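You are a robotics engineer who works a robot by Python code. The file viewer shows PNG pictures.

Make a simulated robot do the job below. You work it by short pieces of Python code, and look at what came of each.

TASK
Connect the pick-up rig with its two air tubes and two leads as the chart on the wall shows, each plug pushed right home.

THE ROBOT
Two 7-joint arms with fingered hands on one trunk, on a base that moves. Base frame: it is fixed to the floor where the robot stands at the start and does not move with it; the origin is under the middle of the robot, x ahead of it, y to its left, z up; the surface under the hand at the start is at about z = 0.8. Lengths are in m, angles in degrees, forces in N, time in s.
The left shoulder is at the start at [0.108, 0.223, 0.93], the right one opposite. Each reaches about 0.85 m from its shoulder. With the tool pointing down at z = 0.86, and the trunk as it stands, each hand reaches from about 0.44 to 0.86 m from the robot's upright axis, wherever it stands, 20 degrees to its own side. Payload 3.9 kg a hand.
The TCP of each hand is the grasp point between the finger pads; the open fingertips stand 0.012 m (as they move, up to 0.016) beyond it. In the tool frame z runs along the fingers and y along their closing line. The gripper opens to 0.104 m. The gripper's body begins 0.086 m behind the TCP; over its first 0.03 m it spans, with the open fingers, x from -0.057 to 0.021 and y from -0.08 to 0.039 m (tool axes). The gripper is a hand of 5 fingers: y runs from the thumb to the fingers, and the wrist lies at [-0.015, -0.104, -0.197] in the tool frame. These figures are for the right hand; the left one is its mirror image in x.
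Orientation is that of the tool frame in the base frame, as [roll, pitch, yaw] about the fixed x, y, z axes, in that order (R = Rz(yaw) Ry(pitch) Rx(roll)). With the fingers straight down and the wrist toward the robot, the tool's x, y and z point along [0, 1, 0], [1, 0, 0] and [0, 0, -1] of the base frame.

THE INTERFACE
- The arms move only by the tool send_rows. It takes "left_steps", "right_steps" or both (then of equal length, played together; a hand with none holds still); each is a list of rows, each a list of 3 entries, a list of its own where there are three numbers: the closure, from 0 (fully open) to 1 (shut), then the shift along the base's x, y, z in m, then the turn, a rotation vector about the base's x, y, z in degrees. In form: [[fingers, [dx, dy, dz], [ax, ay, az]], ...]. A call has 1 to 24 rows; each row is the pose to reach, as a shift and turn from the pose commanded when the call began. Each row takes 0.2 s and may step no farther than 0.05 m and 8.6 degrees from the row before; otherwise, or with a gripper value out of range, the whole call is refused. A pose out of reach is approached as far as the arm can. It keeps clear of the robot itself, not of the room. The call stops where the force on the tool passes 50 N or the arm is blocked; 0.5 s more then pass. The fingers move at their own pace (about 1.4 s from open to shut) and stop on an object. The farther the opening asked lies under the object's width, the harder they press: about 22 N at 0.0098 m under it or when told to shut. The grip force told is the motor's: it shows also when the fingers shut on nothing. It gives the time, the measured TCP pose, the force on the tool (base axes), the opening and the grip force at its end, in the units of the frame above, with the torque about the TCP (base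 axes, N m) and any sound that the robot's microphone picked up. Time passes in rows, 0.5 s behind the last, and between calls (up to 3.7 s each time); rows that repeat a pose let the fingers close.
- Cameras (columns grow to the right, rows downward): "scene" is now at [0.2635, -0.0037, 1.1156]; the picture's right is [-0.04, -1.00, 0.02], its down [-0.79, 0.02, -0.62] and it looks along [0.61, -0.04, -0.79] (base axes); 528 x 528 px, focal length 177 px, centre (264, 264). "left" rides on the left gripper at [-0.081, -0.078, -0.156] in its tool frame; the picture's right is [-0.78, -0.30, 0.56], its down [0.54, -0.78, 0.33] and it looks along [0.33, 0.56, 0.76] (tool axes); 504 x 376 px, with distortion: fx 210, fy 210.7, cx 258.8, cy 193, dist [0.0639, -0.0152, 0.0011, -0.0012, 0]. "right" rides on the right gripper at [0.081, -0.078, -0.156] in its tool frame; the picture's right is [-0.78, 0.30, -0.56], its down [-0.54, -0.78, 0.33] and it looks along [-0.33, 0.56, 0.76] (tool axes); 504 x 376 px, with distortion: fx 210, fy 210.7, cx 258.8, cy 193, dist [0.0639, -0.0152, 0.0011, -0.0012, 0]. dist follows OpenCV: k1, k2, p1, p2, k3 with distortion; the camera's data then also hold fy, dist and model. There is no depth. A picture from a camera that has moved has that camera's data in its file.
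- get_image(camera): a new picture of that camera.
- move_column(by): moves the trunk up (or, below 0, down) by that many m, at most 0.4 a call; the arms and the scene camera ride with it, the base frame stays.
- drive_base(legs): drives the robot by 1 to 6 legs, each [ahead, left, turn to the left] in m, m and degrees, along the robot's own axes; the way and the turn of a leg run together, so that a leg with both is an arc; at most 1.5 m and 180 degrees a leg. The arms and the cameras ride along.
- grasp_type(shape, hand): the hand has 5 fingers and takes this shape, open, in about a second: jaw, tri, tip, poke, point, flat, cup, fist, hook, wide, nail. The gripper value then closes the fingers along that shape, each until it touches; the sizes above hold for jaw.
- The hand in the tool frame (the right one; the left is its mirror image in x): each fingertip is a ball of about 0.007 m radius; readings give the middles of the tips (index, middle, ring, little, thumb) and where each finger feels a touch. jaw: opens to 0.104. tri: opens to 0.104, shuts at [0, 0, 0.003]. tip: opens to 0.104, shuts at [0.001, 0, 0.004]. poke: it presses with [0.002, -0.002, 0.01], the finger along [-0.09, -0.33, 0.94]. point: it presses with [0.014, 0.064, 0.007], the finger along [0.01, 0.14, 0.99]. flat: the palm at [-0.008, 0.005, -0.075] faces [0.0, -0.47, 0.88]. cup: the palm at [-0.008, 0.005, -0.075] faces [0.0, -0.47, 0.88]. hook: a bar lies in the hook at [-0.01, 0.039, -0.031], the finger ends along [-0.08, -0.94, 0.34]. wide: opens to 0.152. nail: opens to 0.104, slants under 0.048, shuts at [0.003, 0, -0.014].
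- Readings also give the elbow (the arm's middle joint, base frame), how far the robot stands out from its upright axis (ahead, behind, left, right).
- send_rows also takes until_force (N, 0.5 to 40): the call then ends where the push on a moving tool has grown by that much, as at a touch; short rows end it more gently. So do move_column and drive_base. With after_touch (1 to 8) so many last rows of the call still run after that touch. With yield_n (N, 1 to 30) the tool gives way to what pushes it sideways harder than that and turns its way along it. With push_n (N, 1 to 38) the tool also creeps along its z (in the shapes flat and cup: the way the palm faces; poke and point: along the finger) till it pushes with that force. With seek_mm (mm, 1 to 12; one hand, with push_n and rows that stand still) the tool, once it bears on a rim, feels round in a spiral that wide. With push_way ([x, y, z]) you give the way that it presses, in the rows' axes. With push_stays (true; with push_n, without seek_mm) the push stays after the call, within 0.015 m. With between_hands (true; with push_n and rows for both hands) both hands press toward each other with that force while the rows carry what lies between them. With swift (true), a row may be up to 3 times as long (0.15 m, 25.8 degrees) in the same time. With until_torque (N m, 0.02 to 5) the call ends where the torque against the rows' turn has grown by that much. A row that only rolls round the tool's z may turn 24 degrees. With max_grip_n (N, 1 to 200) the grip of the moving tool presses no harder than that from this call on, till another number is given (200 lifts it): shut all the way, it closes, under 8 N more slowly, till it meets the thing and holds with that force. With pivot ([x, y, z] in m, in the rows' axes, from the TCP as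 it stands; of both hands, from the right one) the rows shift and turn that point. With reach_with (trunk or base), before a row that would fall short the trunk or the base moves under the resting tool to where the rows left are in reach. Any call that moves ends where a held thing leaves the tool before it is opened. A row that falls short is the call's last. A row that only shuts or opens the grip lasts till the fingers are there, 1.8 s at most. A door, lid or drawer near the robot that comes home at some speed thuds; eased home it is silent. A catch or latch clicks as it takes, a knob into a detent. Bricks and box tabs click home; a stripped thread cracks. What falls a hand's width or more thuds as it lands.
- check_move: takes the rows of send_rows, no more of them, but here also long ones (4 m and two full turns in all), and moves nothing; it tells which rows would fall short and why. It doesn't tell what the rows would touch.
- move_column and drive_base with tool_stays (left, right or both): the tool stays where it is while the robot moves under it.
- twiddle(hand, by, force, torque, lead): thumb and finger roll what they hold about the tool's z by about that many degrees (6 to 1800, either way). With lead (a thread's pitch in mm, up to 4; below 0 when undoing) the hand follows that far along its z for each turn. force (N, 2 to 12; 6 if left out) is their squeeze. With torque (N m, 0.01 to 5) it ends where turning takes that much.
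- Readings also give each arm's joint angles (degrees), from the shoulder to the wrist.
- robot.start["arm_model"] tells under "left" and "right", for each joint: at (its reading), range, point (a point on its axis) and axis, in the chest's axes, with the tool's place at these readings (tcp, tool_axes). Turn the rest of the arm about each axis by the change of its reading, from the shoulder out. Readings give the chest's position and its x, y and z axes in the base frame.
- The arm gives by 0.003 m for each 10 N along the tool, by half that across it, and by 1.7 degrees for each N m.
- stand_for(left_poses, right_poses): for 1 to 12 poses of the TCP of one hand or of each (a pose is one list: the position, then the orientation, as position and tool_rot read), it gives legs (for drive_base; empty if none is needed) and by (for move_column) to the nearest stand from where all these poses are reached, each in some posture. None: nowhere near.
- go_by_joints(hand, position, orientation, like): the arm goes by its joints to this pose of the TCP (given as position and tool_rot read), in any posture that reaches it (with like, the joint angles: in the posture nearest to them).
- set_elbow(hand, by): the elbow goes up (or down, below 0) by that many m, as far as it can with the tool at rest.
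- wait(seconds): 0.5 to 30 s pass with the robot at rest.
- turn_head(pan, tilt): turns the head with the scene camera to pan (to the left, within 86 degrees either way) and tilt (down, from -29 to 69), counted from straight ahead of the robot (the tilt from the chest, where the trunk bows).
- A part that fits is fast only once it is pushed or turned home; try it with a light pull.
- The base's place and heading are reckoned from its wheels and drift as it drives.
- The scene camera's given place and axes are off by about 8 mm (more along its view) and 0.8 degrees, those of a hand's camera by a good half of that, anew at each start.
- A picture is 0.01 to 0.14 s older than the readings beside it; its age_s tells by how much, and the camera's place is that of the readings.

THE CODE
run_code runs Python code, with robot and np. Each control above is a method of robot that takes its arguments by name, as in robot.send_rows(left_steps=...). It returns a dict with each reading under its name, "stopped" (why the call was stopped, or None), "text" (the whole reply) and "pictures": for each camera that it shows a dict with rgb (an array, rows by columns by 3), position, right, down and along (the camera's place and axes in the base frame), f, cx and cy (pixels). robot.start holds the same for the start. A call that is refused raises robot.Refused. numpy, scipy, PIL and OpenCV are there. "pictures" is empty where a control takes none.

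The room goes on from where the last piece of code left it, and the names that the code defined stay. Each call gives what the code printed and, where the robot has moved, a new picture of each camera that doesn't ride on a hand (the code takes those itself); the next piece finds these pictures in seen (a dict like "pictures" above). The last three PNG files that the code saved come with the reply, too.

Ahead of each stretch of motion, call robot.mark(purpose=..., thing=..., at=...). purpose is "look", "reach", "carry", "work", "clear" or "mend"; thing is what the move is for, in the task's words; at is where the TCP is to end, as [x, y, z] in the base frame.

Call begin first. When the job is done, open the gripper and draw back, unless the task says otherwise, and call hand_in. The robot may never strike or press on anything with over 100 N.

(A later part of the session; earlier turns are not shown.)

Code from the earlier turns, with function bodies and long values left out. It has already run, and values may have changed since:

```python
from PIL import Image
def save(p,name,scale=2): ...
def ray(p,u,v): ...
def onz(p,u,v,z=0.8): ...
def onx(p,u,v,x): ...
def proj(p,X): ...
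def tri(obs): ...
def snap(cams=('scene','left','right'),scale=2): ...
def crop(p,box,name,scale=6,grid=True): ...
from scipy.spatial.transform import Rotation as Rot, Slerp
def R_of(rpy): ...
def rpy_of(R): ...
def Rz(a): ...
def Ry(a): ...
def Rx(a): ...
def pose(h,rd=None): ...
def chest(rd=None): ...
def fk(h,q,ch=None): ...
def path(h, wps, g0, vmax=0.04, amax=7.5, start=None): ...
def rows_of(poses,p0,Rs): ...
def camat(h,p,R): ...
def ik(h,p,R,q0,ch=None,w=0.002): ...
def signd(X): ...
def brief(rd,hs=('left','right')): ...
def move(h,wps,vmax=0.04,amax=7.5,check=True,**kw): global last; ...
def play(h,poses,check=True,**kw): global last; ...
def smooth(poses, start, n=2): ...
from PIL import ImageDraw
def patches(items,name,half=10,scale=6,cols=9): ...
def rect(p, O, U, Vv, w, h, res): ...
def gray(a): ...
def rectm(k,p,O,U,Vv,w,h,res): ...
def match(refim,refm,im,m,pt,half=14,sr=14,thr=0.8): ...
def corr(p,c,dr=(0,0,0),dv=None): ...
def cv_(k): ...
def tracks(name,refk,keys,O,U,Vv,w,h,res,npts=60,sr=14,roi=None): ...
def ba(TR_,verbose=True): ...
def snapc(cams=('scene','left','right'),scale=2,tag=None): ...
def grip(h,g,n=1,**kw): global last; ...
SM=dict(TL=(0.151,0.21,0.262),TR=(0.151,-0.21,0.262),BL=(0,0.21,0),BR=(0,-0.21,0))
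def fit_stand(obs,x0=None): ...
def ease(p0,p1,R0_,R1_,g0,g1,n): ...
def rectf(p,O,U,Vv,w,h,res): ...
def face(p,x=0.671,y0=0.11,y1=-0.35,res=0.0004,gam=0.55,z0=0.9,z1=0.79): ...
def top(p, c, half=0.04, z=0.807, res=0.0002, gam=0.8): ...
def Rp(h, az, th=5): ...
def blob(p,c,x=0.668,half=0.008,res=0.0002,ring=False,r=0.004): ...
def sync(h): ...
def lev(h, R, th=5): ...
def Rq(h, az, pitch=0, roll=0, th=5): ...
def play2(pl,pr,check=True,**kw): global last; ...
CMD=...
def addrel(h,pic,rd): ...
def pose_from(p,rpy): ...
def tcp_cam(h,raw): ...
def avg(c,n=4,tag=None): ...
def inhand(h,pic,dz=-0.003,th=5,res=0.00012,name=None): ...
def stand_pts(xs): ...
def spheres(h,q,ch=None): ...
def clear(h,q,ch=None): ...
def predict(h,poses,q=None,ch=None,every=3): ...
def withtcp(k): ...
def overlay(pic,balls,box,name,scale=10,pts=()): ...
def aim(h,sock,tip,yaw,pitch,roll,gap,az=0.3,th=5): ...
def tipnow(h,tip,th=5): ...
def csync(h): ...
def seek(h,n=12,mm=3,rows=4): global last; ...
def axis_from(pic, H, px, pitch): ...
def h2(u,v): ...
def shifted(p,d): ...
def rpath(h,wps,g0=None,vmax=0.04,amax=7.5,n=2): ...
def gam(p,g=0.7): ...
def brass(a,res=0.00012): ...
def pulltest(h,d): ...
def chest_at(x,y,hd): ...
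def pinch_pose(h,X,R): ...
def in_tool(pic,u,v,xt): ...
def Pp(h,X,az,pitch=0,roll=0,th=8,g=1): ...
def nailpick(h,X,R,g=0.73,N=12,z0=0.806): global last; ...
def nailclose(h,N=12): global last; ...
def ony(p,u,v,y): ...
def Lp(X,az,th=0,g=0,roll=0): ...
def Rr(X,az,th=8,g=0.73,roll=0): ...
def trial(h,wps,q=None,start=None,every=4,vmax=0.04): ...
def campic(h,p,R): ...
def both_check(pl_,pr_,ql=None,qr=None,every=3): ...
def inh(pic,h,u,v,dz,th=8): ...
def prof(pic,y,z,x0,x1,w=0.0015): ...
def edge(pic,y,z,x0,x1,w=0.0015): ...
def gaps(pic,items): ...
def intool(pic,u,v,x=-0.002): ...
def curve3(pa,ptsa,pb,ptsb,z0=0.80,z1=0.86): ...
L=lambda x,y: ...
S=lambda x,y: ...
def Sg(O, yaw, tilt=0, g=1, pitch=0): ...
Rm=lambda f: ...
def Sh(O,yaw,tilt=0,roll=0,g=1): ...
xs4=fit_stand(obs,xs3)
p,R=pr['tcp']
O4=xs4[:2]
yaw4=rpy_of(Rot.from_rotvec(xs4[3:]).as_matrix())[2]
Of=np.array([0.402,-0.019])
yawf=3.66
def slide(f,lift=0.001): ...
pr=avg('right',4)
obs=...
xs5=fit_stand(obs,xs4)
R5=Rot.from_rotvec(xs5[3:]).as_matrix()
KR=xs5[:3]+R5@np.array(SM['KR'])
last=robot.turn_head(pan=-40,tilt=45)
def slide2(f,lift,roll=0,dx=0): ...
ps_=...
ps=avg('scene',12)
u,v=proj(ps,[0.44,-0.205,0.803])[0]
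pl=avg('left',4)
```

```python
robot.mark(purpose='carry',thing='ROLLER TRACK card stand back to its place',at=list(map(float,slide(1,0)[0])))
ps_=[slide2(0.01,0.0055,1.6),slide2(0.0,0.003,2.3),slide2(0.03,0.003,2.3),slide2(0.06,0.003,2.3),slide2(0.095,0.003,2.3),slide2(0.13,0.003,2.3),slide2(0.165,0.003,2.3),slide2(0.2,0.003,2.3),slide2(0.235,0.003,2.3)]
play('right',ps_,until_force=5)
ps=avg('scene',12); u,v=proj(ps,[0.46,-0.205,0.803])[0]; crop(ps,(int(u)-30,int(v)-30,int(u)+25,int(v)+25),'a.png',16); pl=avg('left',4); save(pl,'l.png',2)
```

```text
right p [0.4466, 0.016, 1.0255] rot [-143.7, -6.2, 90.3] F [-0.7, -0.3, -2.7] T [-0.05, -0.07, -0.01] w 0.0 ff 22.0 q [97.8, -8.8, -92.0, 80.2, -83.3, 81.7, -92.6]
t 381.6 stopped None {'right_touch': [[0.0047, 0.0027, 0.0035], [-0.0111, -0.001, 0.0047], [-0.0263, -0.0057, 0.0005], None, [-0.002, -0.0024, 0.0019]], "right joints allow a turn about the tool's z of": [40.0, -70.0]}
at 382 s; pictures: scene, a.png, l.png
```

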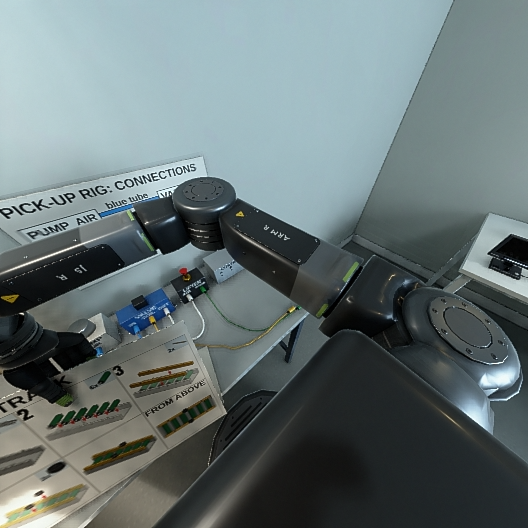

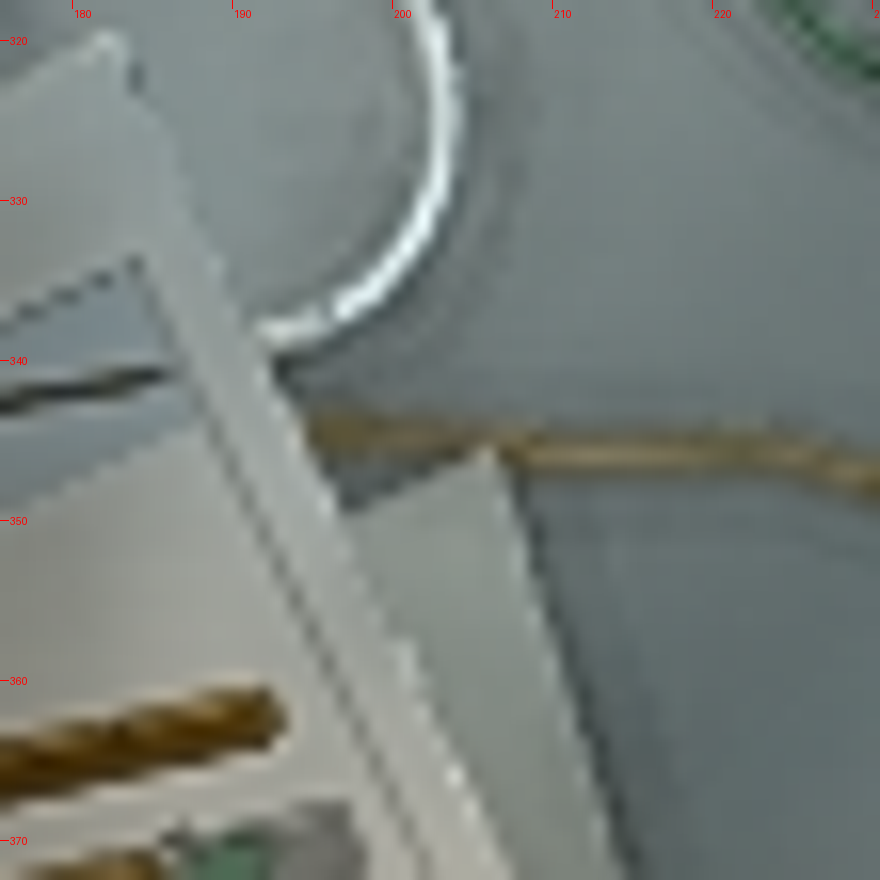

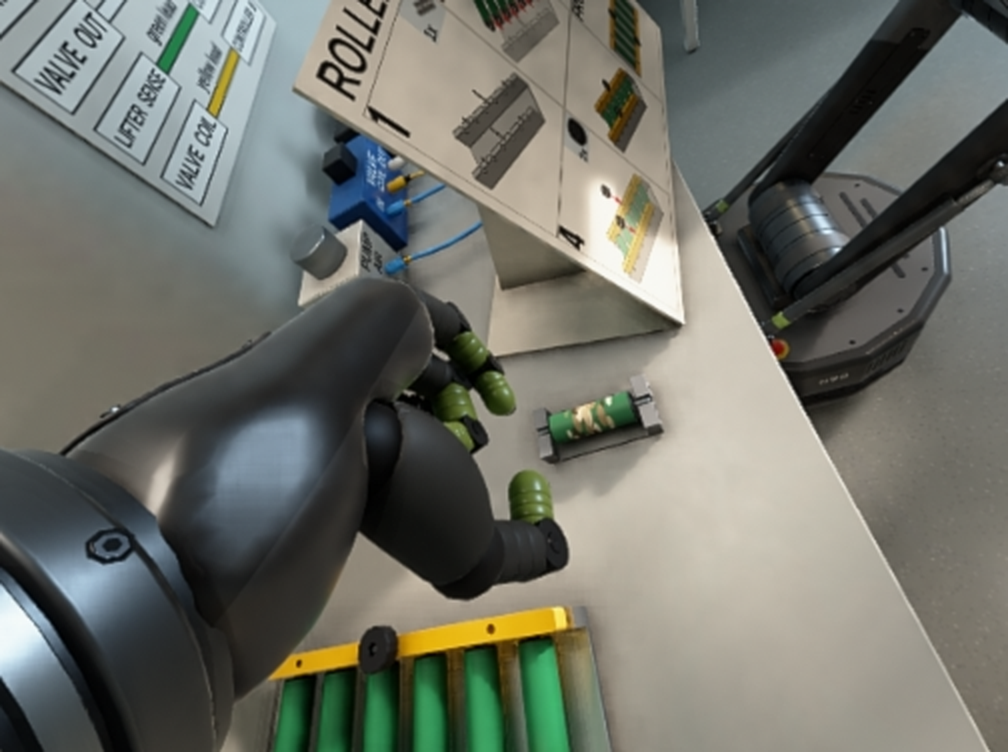

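```python
pr=avg('right',6); pl=avg('left',8); ps=avg('scene',12)
def pg_(p,g=0.7):
    q=dict(p); q['rgb']=255*(np.clip(np.array(p['rgb'],float)/255,0,1))**g; return q
xg=np.r_[O4+(Of-O4)*0.235,0.804,0,0,np.radians(-12)]; Rg=Rot.from_rotvec(xg[3:]).as_matrix()
def tile(items,half=9,scale=14):
    ims=[]
    for nm,pic,(u,v) in items:
        crop(pic,(int(u)-half,int(v)-half,int(u)+half,int(v)+half),'t.png',scale); im=Image.open('t.png').convert('RGB'); ImageDraw.Draw(im).text((5,im.height-14),nm,fill=(255,255,0)); ims.append(np.array(im))
    while len(ims)%4: ims.append(ims[0]*0)
    return Image.fromarray(np.vstack([np.hstack(ims[i:i+4]) for i in range(0,len(ims),4)]))
items=[('sTR',ps,(182,319.5)),('sBR',ps,(227,412)),('sKR',ps,(206,345.5)),('lBL',pl,(342,162)),('lKL',pl,(245,177)),('lTL',pl,(147,45)),('rKL',pr,(182,73)),('rBL',pr,(88,153))]
tile(items).save('a.png')
```

```text
at 382 s; pictures: t.png, a.png
```

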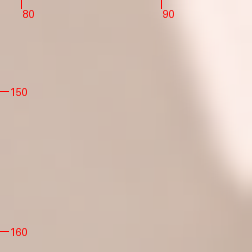

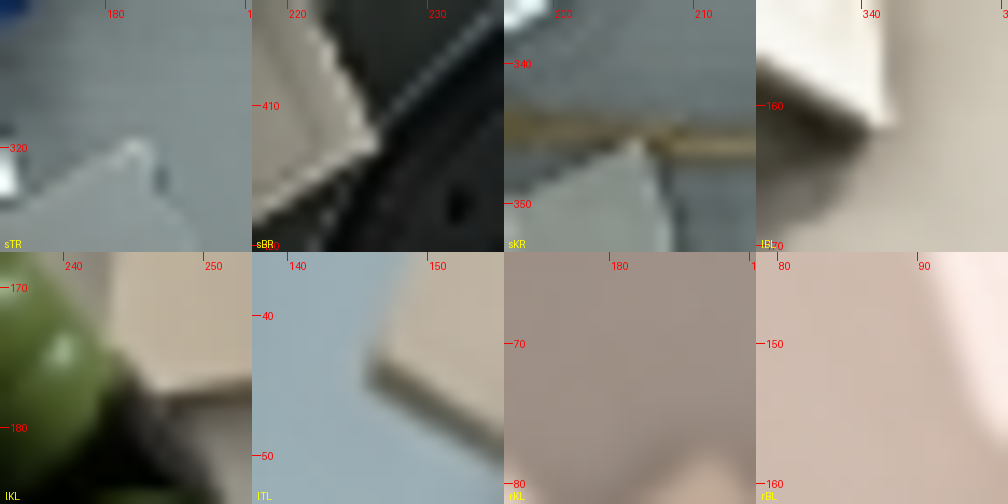

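```python
import inspect
ps=avg('scene',4); pl=avg('left',4); pr=avg('right',4)
save(ps,'s.png',2); save(pl,'l.png',2); crop(ps,(150,270,290,440),'c.png',6)
print(SM)
```

```text
{'TL': (0.151, 0.21, 0.262), 'TR': (0.151, -0.21, 0.262), 'BL': (0, 0.21, 0), 'BR': (0, -0.21, 0), 'KL': (0.19, 0.21, 0), 'KR': (0.19, -0.21, 0)}
at 382 s; pictures: s.png, l.png, c.png
```

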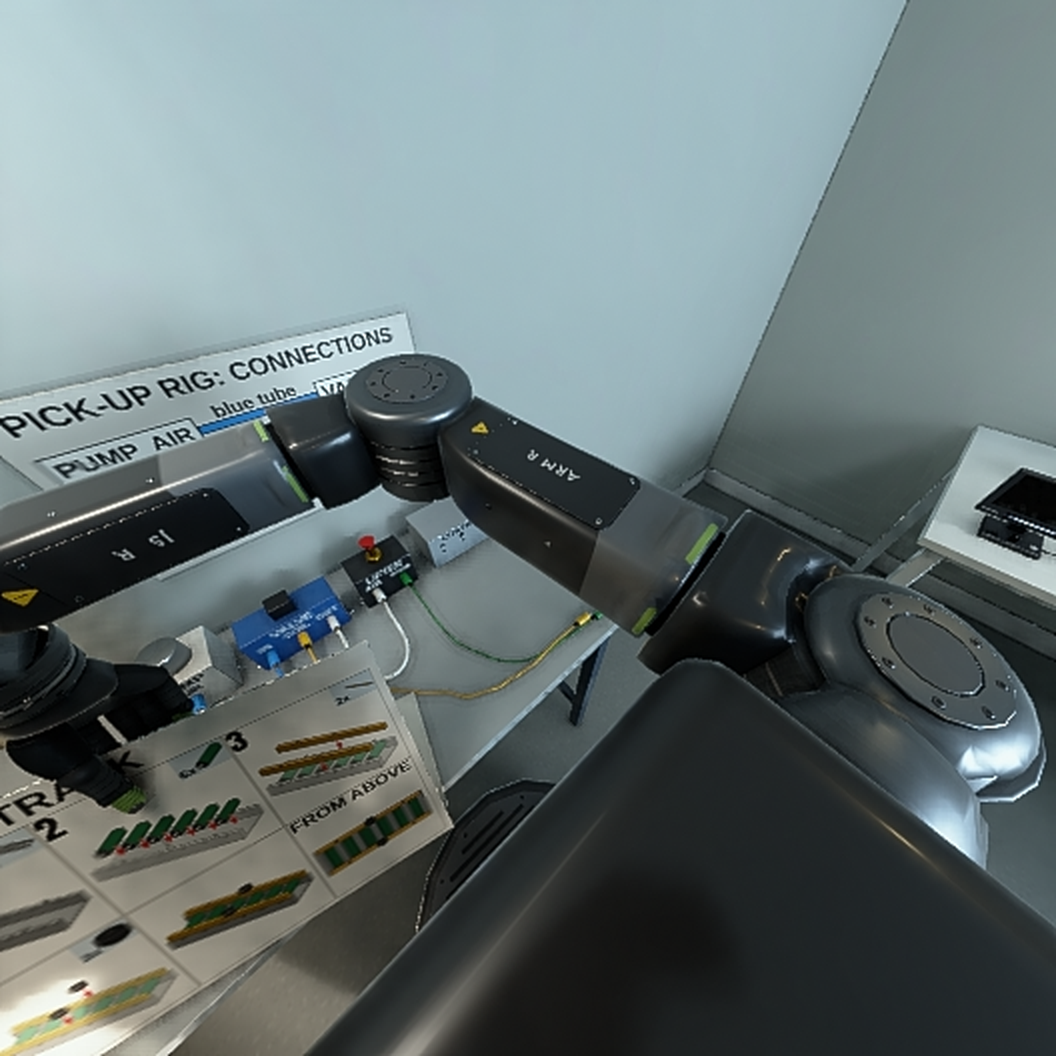

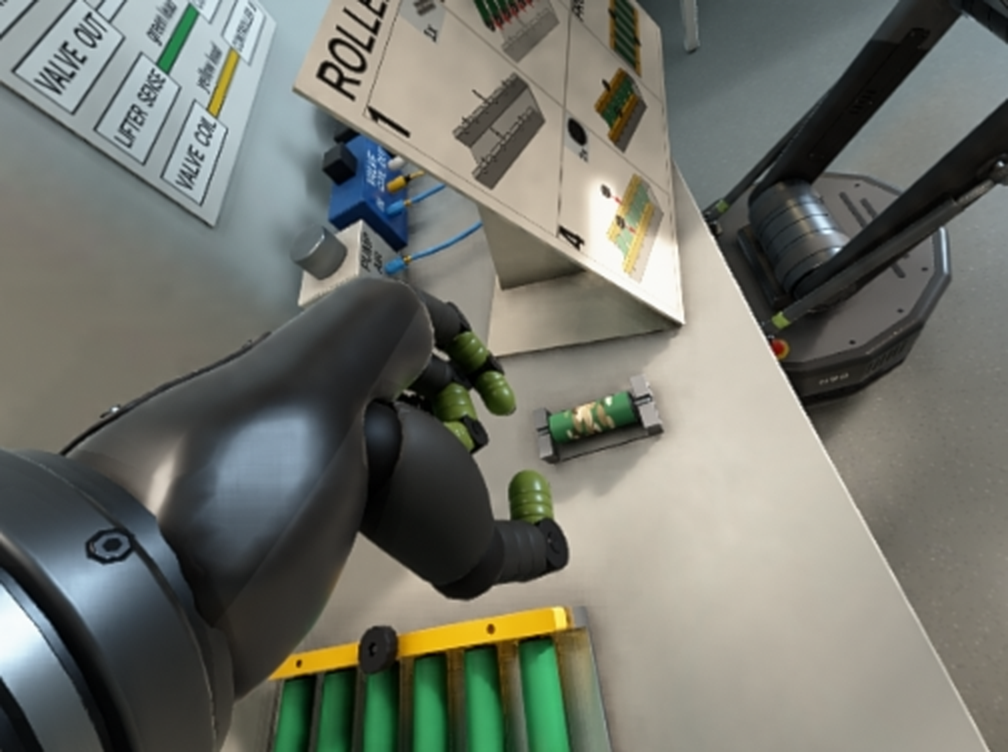

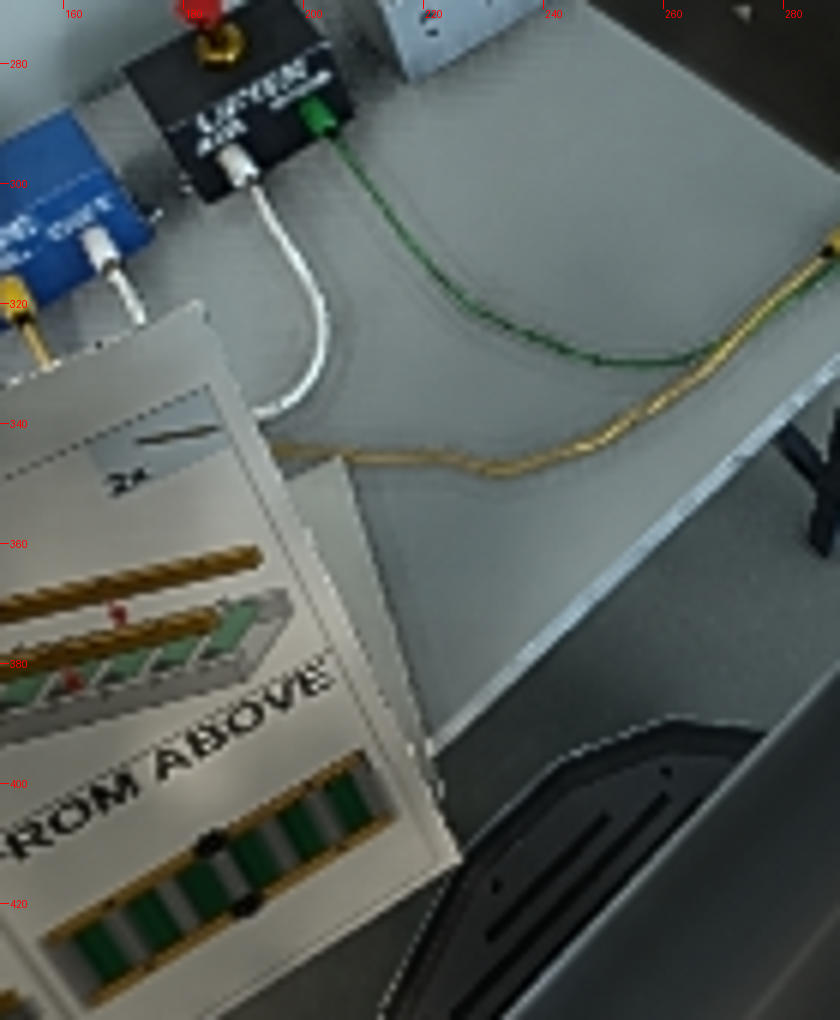

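```python
crop(ps,(190,330,222,362),'c.png',24); crop(pl,(225,140,355,200),'c2.png',8); save(pr,'r.png',2)
obs=[('TR',ps,182.5,319.6),('BR',ps,226.5,413),('KR',ps,206,345.4),('BL',pl,342.3,161.3),('KL',pl,243,178),('TL',pl,145.5,43.5)]
xs=fit_stand(obs,np.r_[0.32,0.035,0.80,0,0,-0.22])
print(pr['tcp'], rpy_of(pr['tcp'][1]))
print(p,rpy_of(R), rpy_of(slide2(0.235,0.003,2.3)[1]))
print(last['right_force'],last['right_ft_torque'],last['right_fingertips'])
```

```text
O [0.3255 0.0373 0.8039] rpy [  0.1017  -1.0066 -12.6545] res [-0.4 -0.1  0.2 -0.4  0.6  0.6 -0.3  0.5  0.6  0.  -0.1 -0.2]
  TL [0.5142 0.2097 1.0688]
  TR [ 0.4222 -0.2001  1.0681]
  BL [0.3715 0.2422 0.8042]
  BR [ 0.2795 -0.1676  0.8035]
  KL [0.5569 0.2006 0.8076]
  KR [ 0.4649 -0.2092  0.8068]
(array([0.4473, 0.0158, 1.0237]), array([[-0.0053,  0.8065, -0.5912],
       [ 0.9938,  0.0699,  0.0864],
       [ 0.111 , -0.5871, -0.8018]])) [-143.7876   -6.3731   90.3046]
[0.4218 0.0239 1.0214] [-143.2544   -3.9955   85.8009] [-143.7255   -6.2471   90.4518]
[-0.7, -0.3, -2.7] [-0.05, -0.07, -0.01] [[0.0043, 0.0065, 0.0043], [-0.0111, 0.0041, 0.004], [-0.0273, -0.0011, -0.0005], [-0.0423, 0.003, -0.0135], [-0.0003, -0.0064, 0.0023]]
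at 382 s; pictures: c.png, c2.png, r.png
```

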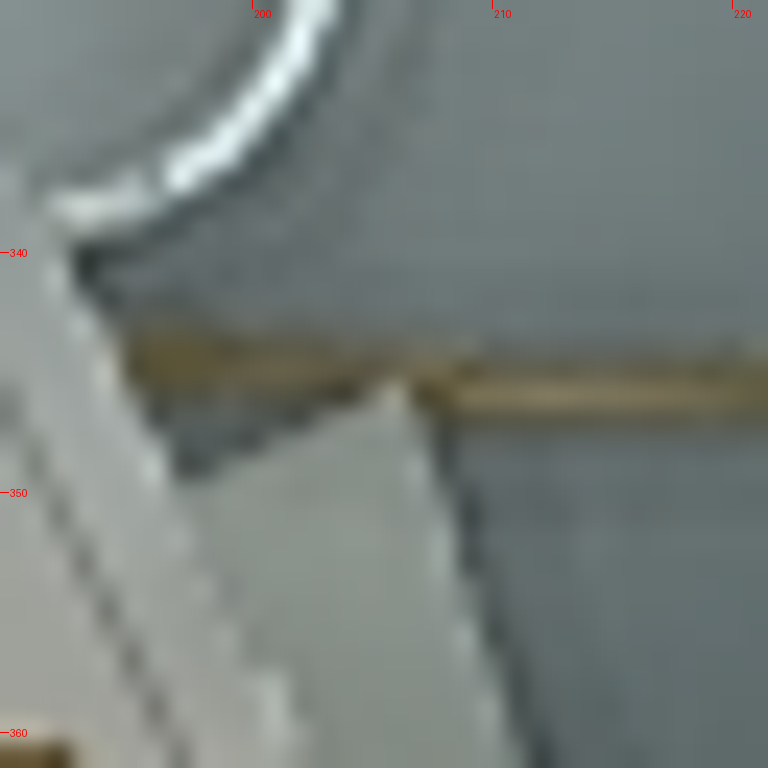

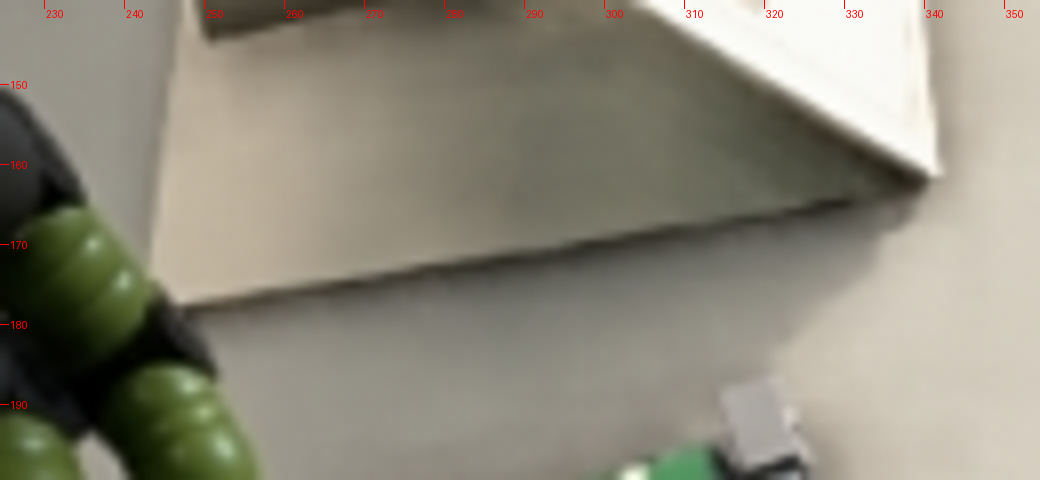

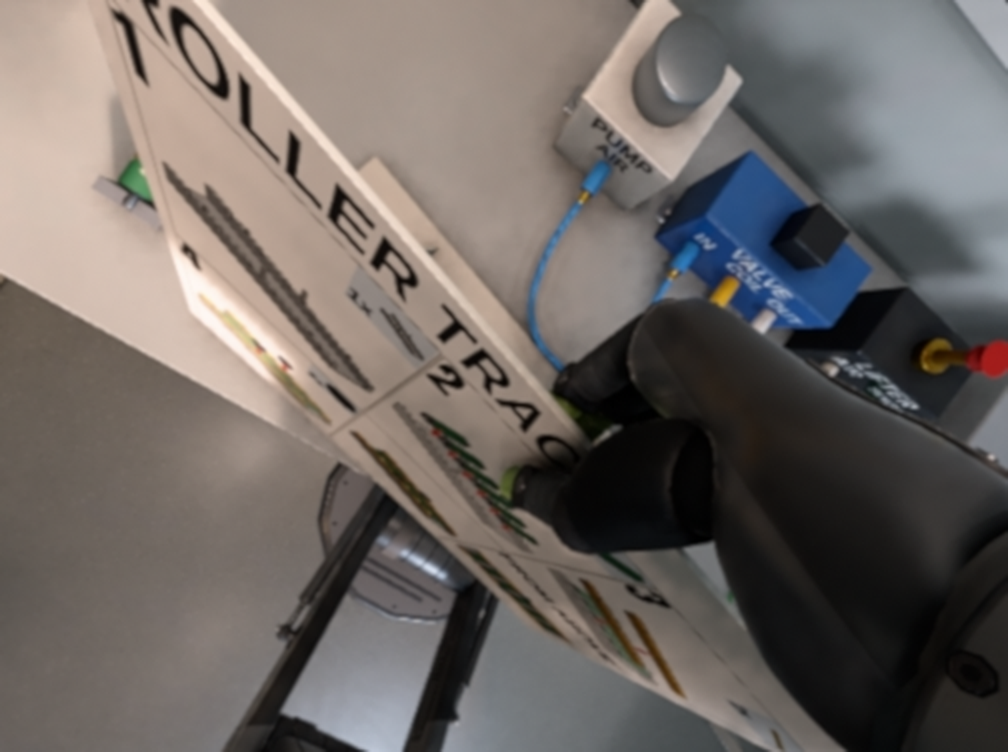

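```python
P4,R4=p.copy(),R.copy()
def slide3(f,lift,roll=0,pitch=0,dx=0):
    O=O4+(Of-O4)*f; y_=yaw4+(yawf-yaw4)*f; D=Rz((yawf-yaw4)*f); q=D@(P4-np.r_[O4,0])+np.r_[O,lift]+[dx,0,0]
    return (q,Rz(y_)@Ry(pitch)@Rx(roll)@Rz(-y_)@D@R4,1)
print(Ry(1))
robot.mark(purpose='carry',thing='card stand back to its place',at=list(map(float,slide3(1,0.001)[0])))
r_=play('right',[slide3(0.215,0.003,2.3,1.0,-0.002),slide3(0.205,0.0012,2.3,1.0,-0.002)],check=True)
r_=play('right',[slide3(f,0.0012,2.3,1.0) for f in (0.26,0.32,0.38,0.44)],check=False,until_force=4)
ps=avg('scene',4); pl=avg('left',4)
crop(ps,(150,270,290,440),'c.png',6); crop(ps,(180,310,230,360),'c2.png',16); save(pl,'l.png',2)
```

```text
[[ 0.9998  0.      0.0175]
 [ 0.      1.      0.    ]
 [-0.0175  0.      0.9998]]
right p [0.4418, 0.0157, 1.0231] rot [-142.6, -6.4, 89.7] F [0.0, 0.2, -1.1] T [-0.03, -0.05, 0.0] w 0.0 ff 22.3 q [97.5, -8.7, -91.8, 80.7, -82.8, 81.6, -91.7]
t 382.5 stopped None {'right_touch': [[0.0043, 0.0031, 0.0048], [-0.0108, -0.0015, 0.0048], [-0.0259, -0.0048, 0.0001], None, [-0.0025, -0.002, 0.0029]], "right joints allow a turn about the tool's z of": [40.0, -70.0]}
right p [0.4707, 0.0099, 1.0243] rot [-142.7, -6.7, 94.1] F [0.4, 0.2, -2.3] T [-0.04, -0.05, -0.02] w 0.0 ff 21.9 q [96.6, -8.8, -91.5, 74.4, -82.3, 82.6, -102.3]
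t 384.2 stopped None {'right_touch': [[0.0049, 0.0025, 0.005], [-0.0097, -0.0007, 0.003], [-0.0257, -0.0067, -0.0005], None, [-0.0025, -0.0017, 0.0016]], "right joints allow a turn about the tool's z of": [30.0, -60.0]}
at 384 s; pictures: scene, c.png, c2.png, l.png
```

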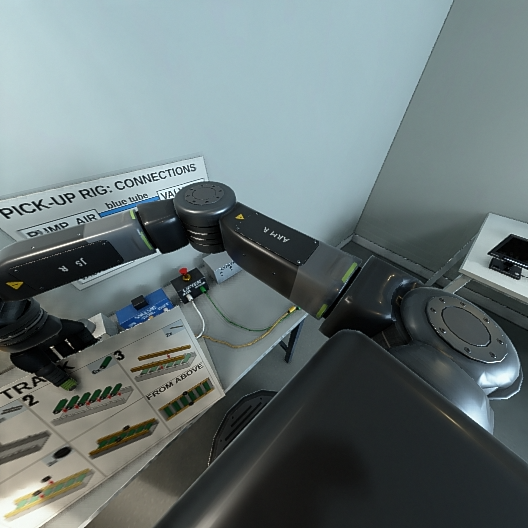

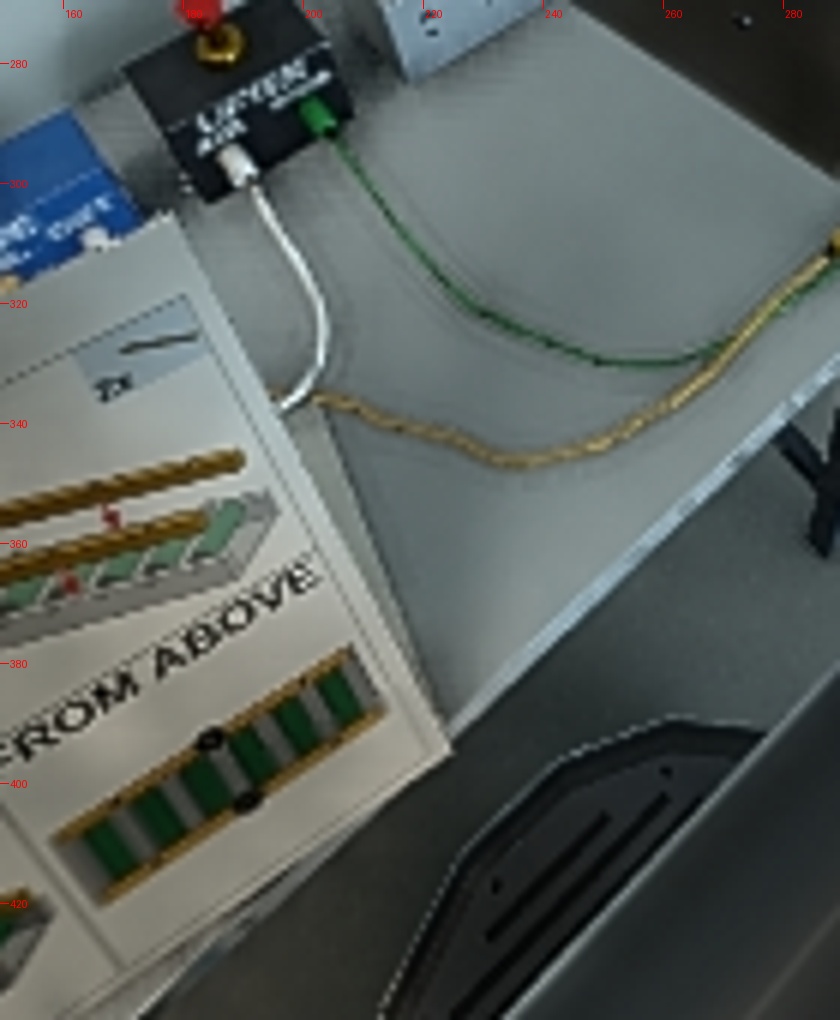

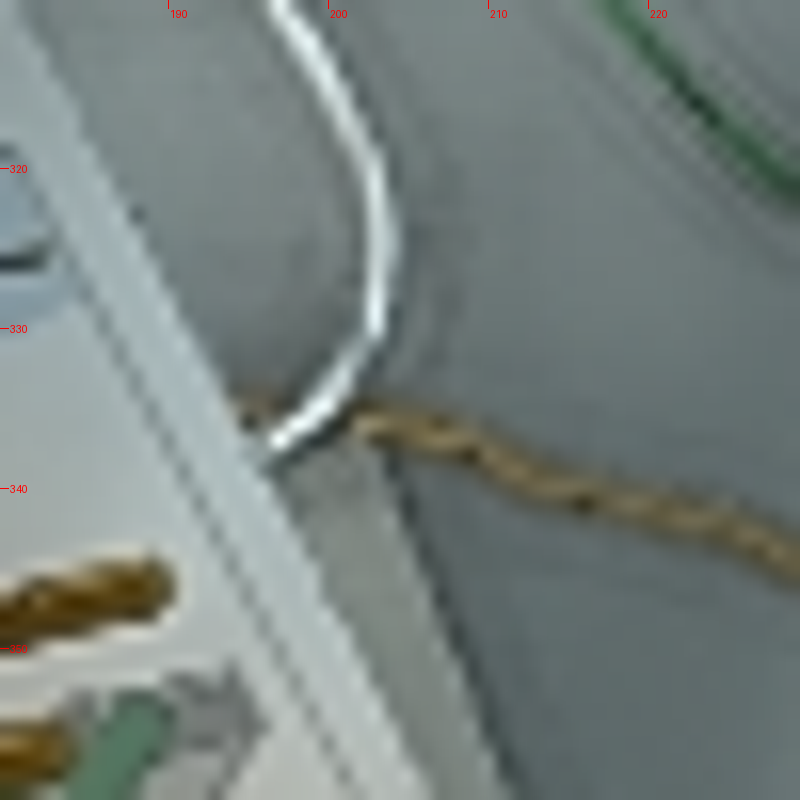

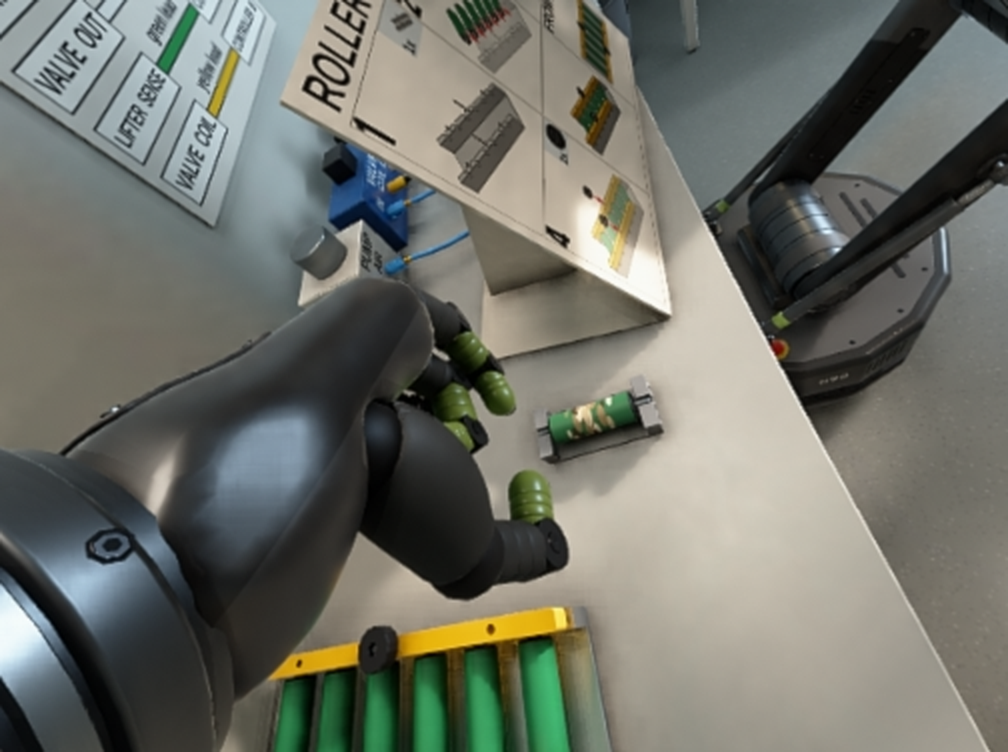

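```python
crop(pl,(125,30,355,200),'c3.png',5)
obs=[('TR',ps,177.6,304.8),('BR',ps,225.0,394.5),('BL',pl,335.6,158.3),('TL',pl,139.5,49.5)]
xs=fit_stand(obs,xs)
Rs=Rot.from_rotvec(xs[3:]).as_matrix()
print('gusset foot',xs[:3]+Rs@[0.18,-0.127,0], 'KR px',proj(ps,xs[:3]+Rs@SM['KR'])[0])
for f in (0.44,0.6,0.8,1.0):
    O=O4+(Of-O4)*f; y_=yaw4+(yawf-yaw4)*f
    print(f,O,y_,np.r_[O,0]+Rz(y_)@[0.18,-0.127,0])
Image.fromarray(top(ps,(0.50,-0.33),half=0.2,z=0.803,res=0.0005)).save('t.png')
```

```text
O [0.3472 0.0224 0.8037] rpy [-0.1066 -0.8676 -8.5945] res [ 0.   0.3 -0.1 -0.1  0.  -0.2 -0.1  0. ]
  TL [0.5241 0.2086 1.0675]
  TR [ 0.4613 -0.2067  1.0683]
  BL [0.3786 0.2301 0.8033]
  BR [ 0.3158 -0.1852  0.8041]
  KL [0.5665 0.2017 0.8062]
  KR [ 0.5037 -0.2136  0.8069]
gusset foot [ 0.5062 -0.13    0.8066] KR px [202.1925 336.165 ]
0.44 [0.3435 0.021 ] -7.3228453512679685 [ 0.5058 -0.1279  0.    ]
0.6 [0.3602 0.0096] -4.184889536619977 [ 0.5305 -0.1302  0.    ]
0.8 [ 0.3811 -0.0047] -0.26244476830998664 [ 0.5605 -0.1325  0.    ]
1.0 [ 0.402 -0.019] 3.660000000000002 [ 0.5897 -0.1343  0.    ]
at 384 s; pictures: c3.png, t.png
```

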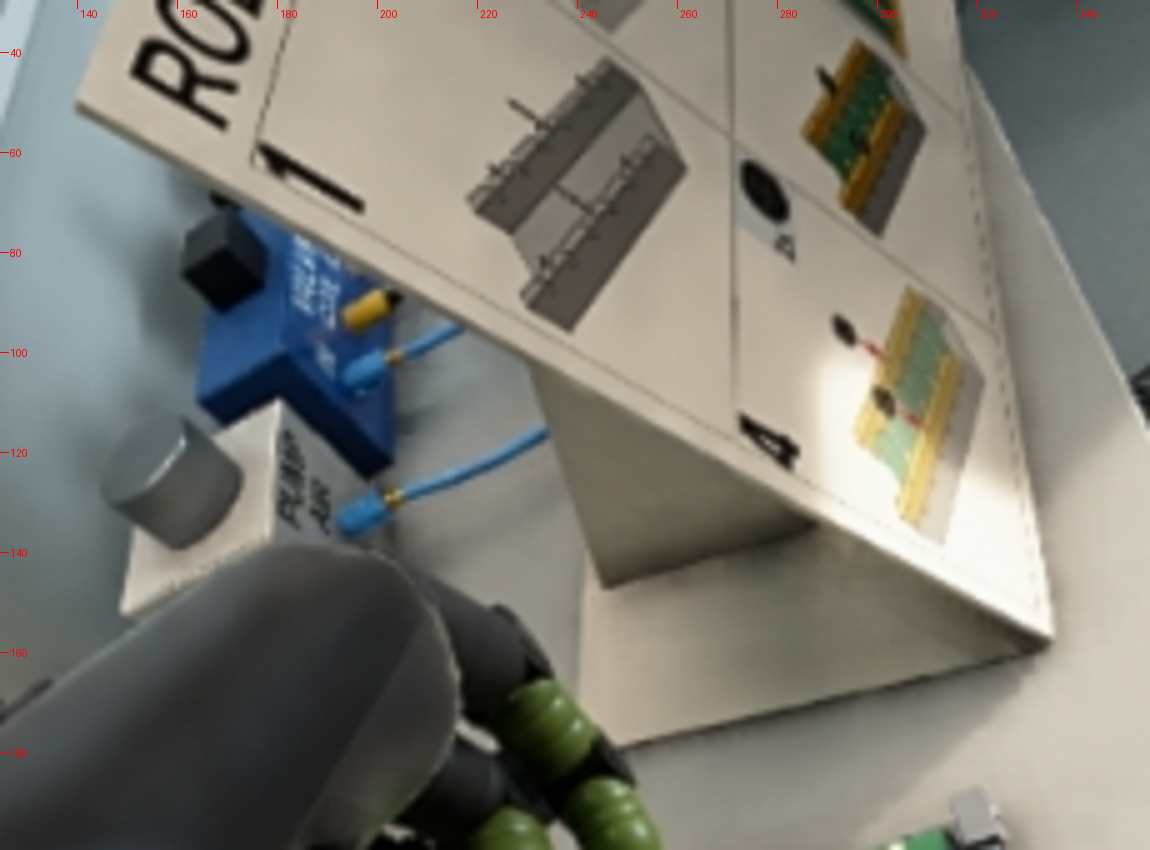

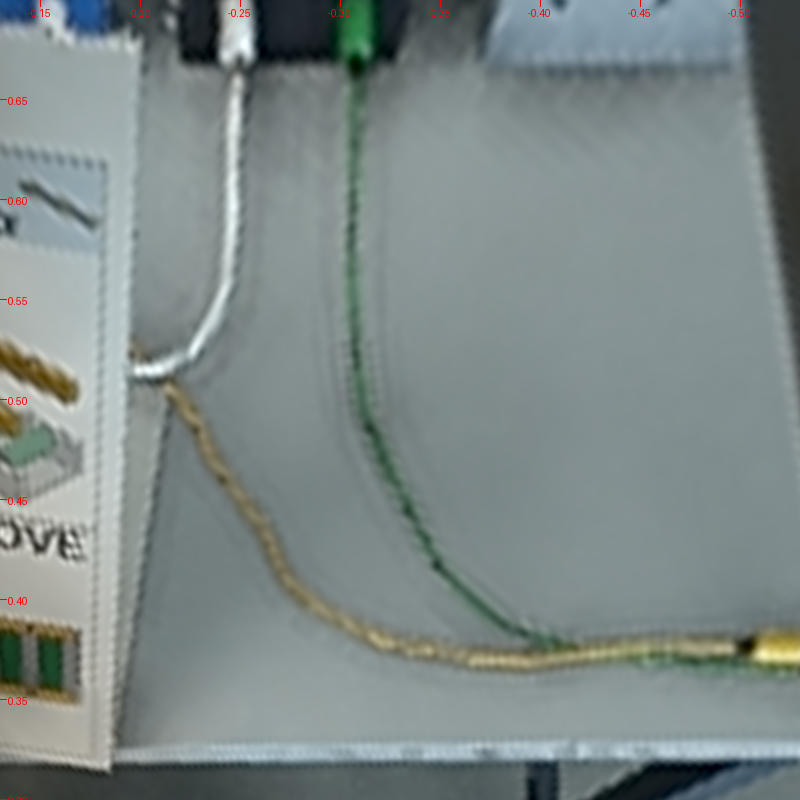

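```python
r_=play('right',[slide3(f,0.0012,2.3,1.0) for f in (0.50,0.57,0.64,0.71,0.78,0.85,0.91,0.96,1.0)],check=True,until_force=4)
ps=avg('scene',4); pl=avg('left',4); pr=avg('right',3)
Image.fromarray(top(ps,(0.50,-0.33),half=0.2,z=0.803,res=0.0005)).save('t.png'); crop(pl,(115,30,355,200),'c3.png',5); save(pr,'r.png',2)
```

```text
right p [0.5283, -0.0054, 1.0229] rot [-142.7, -6.4, 105.1] F [0.2, 0.0, -3.2] T [-0.01, -0.08, -0.02] w 0.0 ff 22.2 q [95.2, -11.6, -90.9, 58.4, -81.6, 85.4, -126.3]
t 387.0 stopped None {'right_touch': [[0.0042, 0.0036, 0.0038], [-0.0092, -0.0006, 0.0043], [-0.0264, -0.0057, 0.0], None, [-0.0014, -0.0021, 0.0019]], "right joints allow a turn about the tool's z of": [30.0, -40.0]}
at 387 s; pictures: scene, t.png, c3.png, r.png
```

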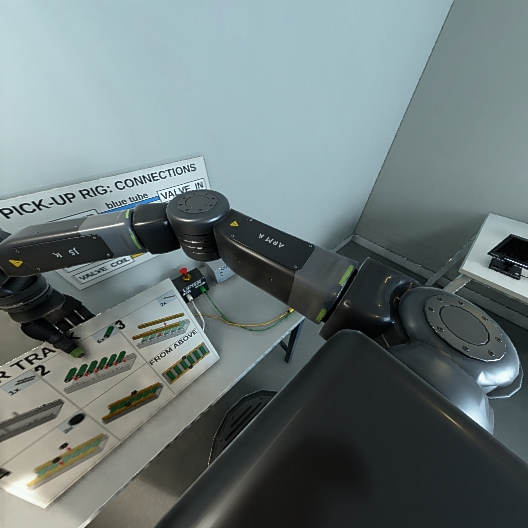

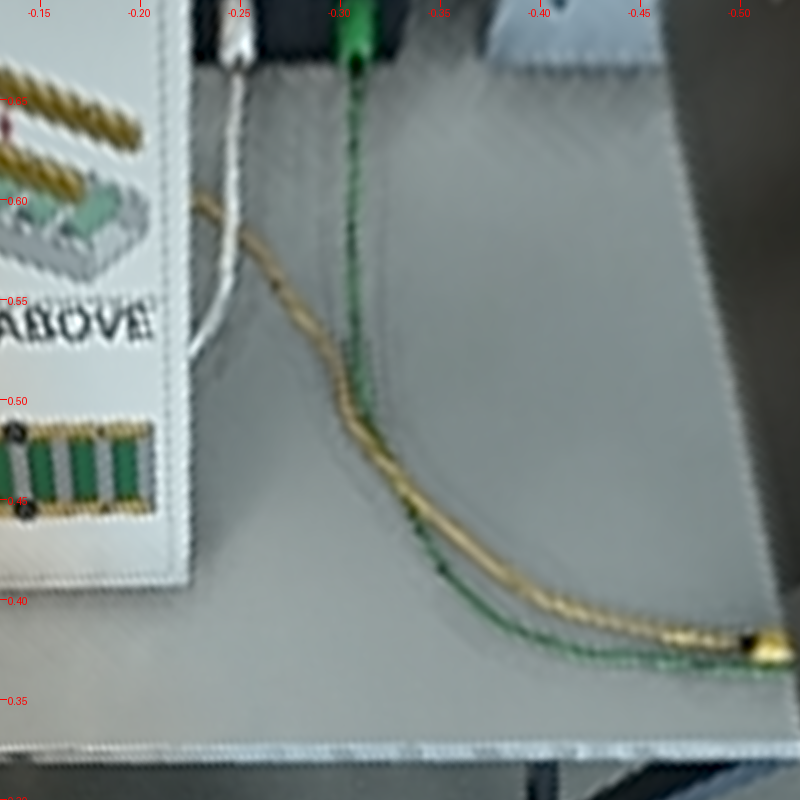

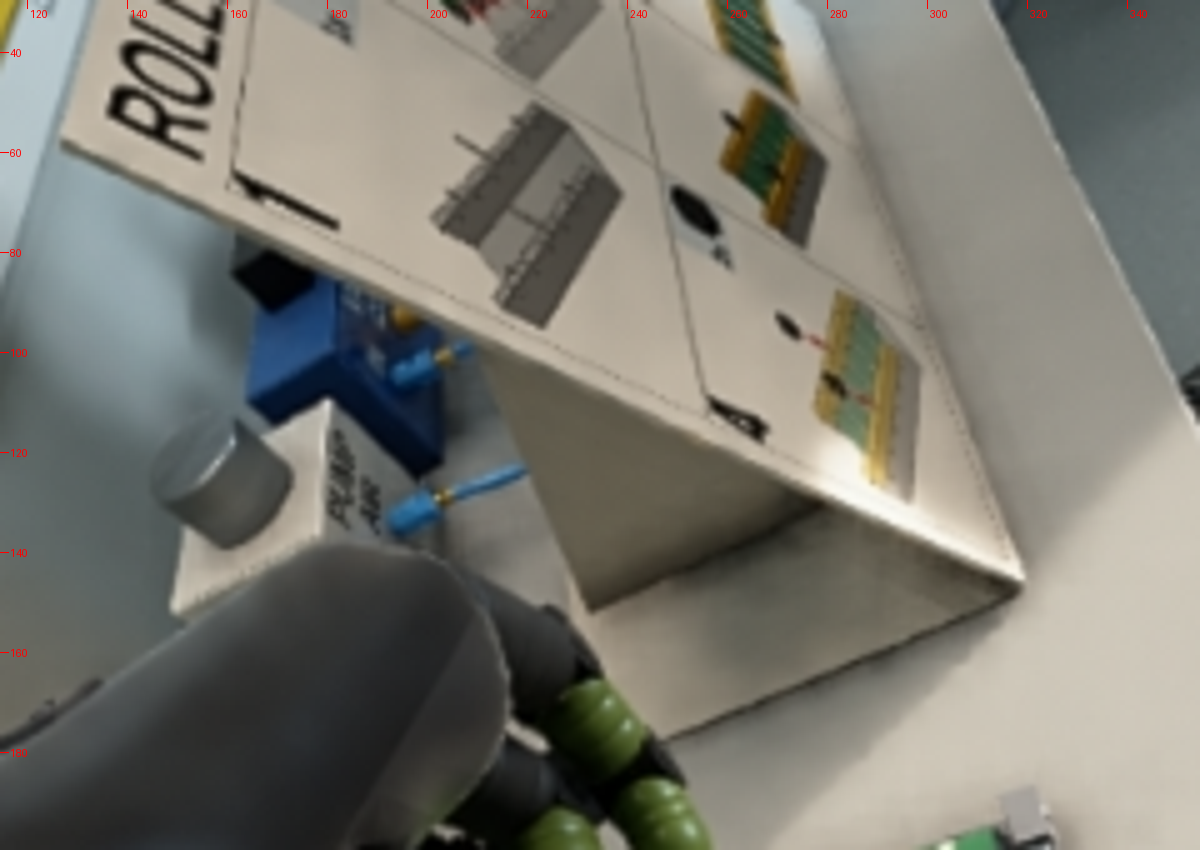

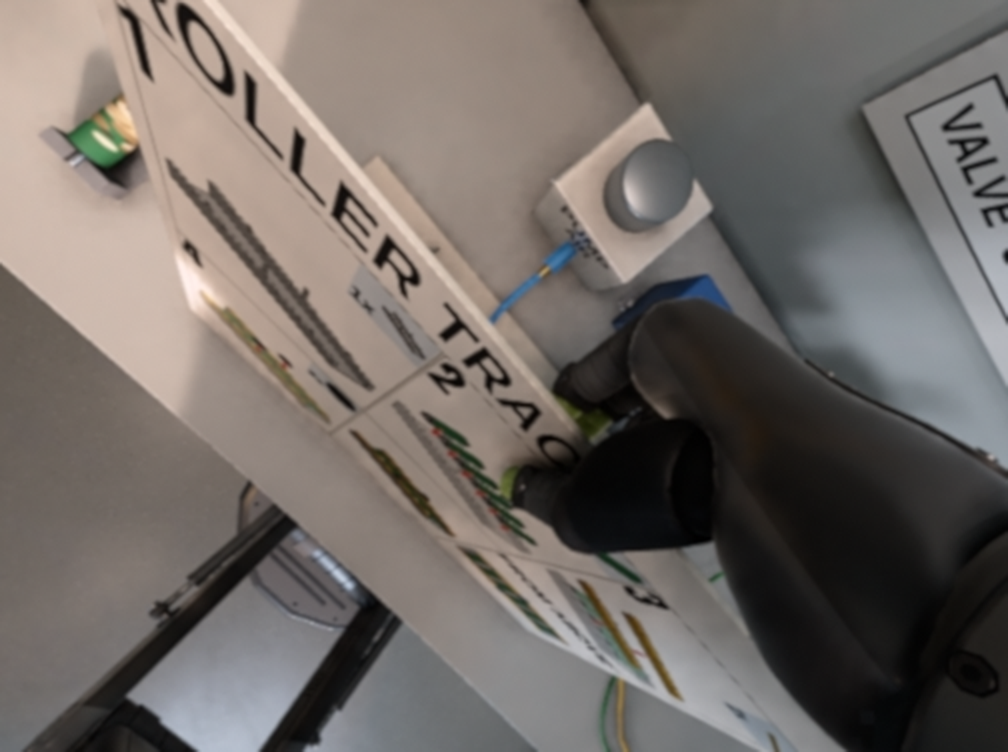

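```python
x1=np.r_[0.405,-0.018,0.8037,0,-0.015,np.radians(2.5)]
R1=Rot.from_rotvec(x1[3:]).as_matrix()
ims=[]
for n,pc in (('TR',ps),('BR',ps),('BL',ps),('TL',pl),('BL',pl)):
    u,v=proj(pc,x1[:3]+R1@SM[n])[0]; print(n,u,v)
    b=(int(u)-12,int(v)-12,int(u)+12,int(v)+12)
    crop(pc,b,'tmp.png',14); ims.append(np.array(Image.open('tmp.png')))
Image.fromarray(np.hstack(ims)).save('c.png')
```

```text
TR 167.75127823462583 275.6628117042069
BR 219.82196167566784 354.8681240298682
BL 47.62773600715869 506.08212659652696
TL 127.41271077248888 53.015455515151444
BL 319.817883596196 145.16161547320462
at 387 s; pictures: tmp.png, c.png
```

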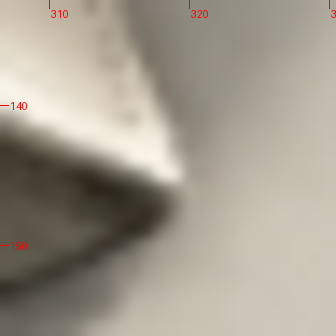

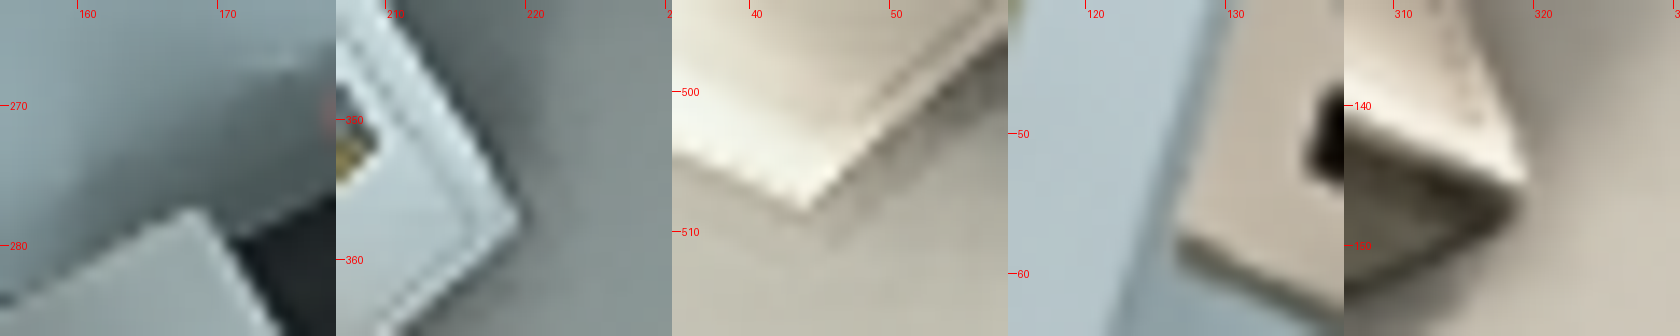

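```python
obs=[('TR',ps,168.4,276.9),('BR',ps,220.0,357.0),('BL',ps,44.0,508.8),('TL',pl,126.3,57.3),('BL',pl,319.8,146.0)]
xs=fit_stand(obs,x1)
Rs=Rot.from_rotvec(xs[3:]).as_matrix()
Oo=np.array([0.4335,-0.0404]); Ro=Rz(3.66)
for nm,c in (('front edge',[0,0,0]),('plate mid',[0.095,0,0]),('back',[0.19,0,0])):
    a=(xs[:3]+Rz(rpy_of(Rs)[2])@c)[:2]; b=Oo+(Ro@c)[:2]; print(nm,a-b,np.linalg.norm(a-b))
print('gusset foot',xs[:3]+Rs@[0.18,-0.127,0], xs[:3]+Rs@[0.18,0.127,0])
```

```text
O [ 0.4024 -0.0141  0.8029] rpy [0.4981 0.2455 1.9393] res [ 0.   0.1 -0.3  0.2  0.6 -0.1 -0.5 -0.   0.7  0.3]
  TL [0.5474 0.1987 1.0661]
  TR [ 0.5616 -0.2211  1.0625]
  BL [0.3953 0.1958 0.8048]
  BR [ 0.4095 -0.2239  0.8011]
  KL [0.5852 0.2022 0.804 ]
  KR [ 0.5994 -0.2175  0.8003]
front edge [-0.0311  0.0263] 0.040726587683658784
plate mid [-0.0309  0.0235] 0.038833669392861626
back [-0.0308  0.0206] 0.037063879382859266
gusset foot [ 0.5866 -0.1349  0.8011] [0.578  0.1189 0.8033]
at 387 s; pictures: none, as the robot has not moved
```

```python
q0,Rq0,_=slide3(1.0,0.0012,2.3,1.0)
qa=q0+[0.006,-0.002,0]; Ra=Rz(1.0)@Rq0
r_=play('right',[(q0+[0.003,-0.001,0],Rz(0.5)@Rq0,1),(qa,Ra,1),(qa+[0,0,-0.0022],Rx(-0.5)@Ra,1),(qa+[0,0,-0.0022],Rx(-0.5)@Ra,1)],check=False,until_force=5)
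ps=avg('scene',3); pl=avg('left',3)
Image.fromarray(top(ps,(0.50,-0.33),half=0.2,z=0.803,res=0.0005)).save('t.png'); crop(pl,(115,30,355,200),'c3.png',5)
```

```text
right p [0.5357, -0.0081, 1.0222] rot [-142.4, -6.1, 105.9] F [0.0, 1.9, 1.0] T [0.0, -0.08, -0.01] w 0.0 ff 21.9 q [95.0, -12.5, -90.9, 55.4, -81.3, 86.3, -129.5]
t 388.4 stopped None {'right_touch': [[0.0043, 0.0026, 0.0039], [-0.01, -0.0006, 0.0043], [-0.0261, -0.0061, -0.0001], None, [-0.0019, -0.0022, 0.0026]], "right joints allow a turn about the tool's z of": [20.0, -40.0]}
at 388 s; pictures: scene, t.png, c3.png
```

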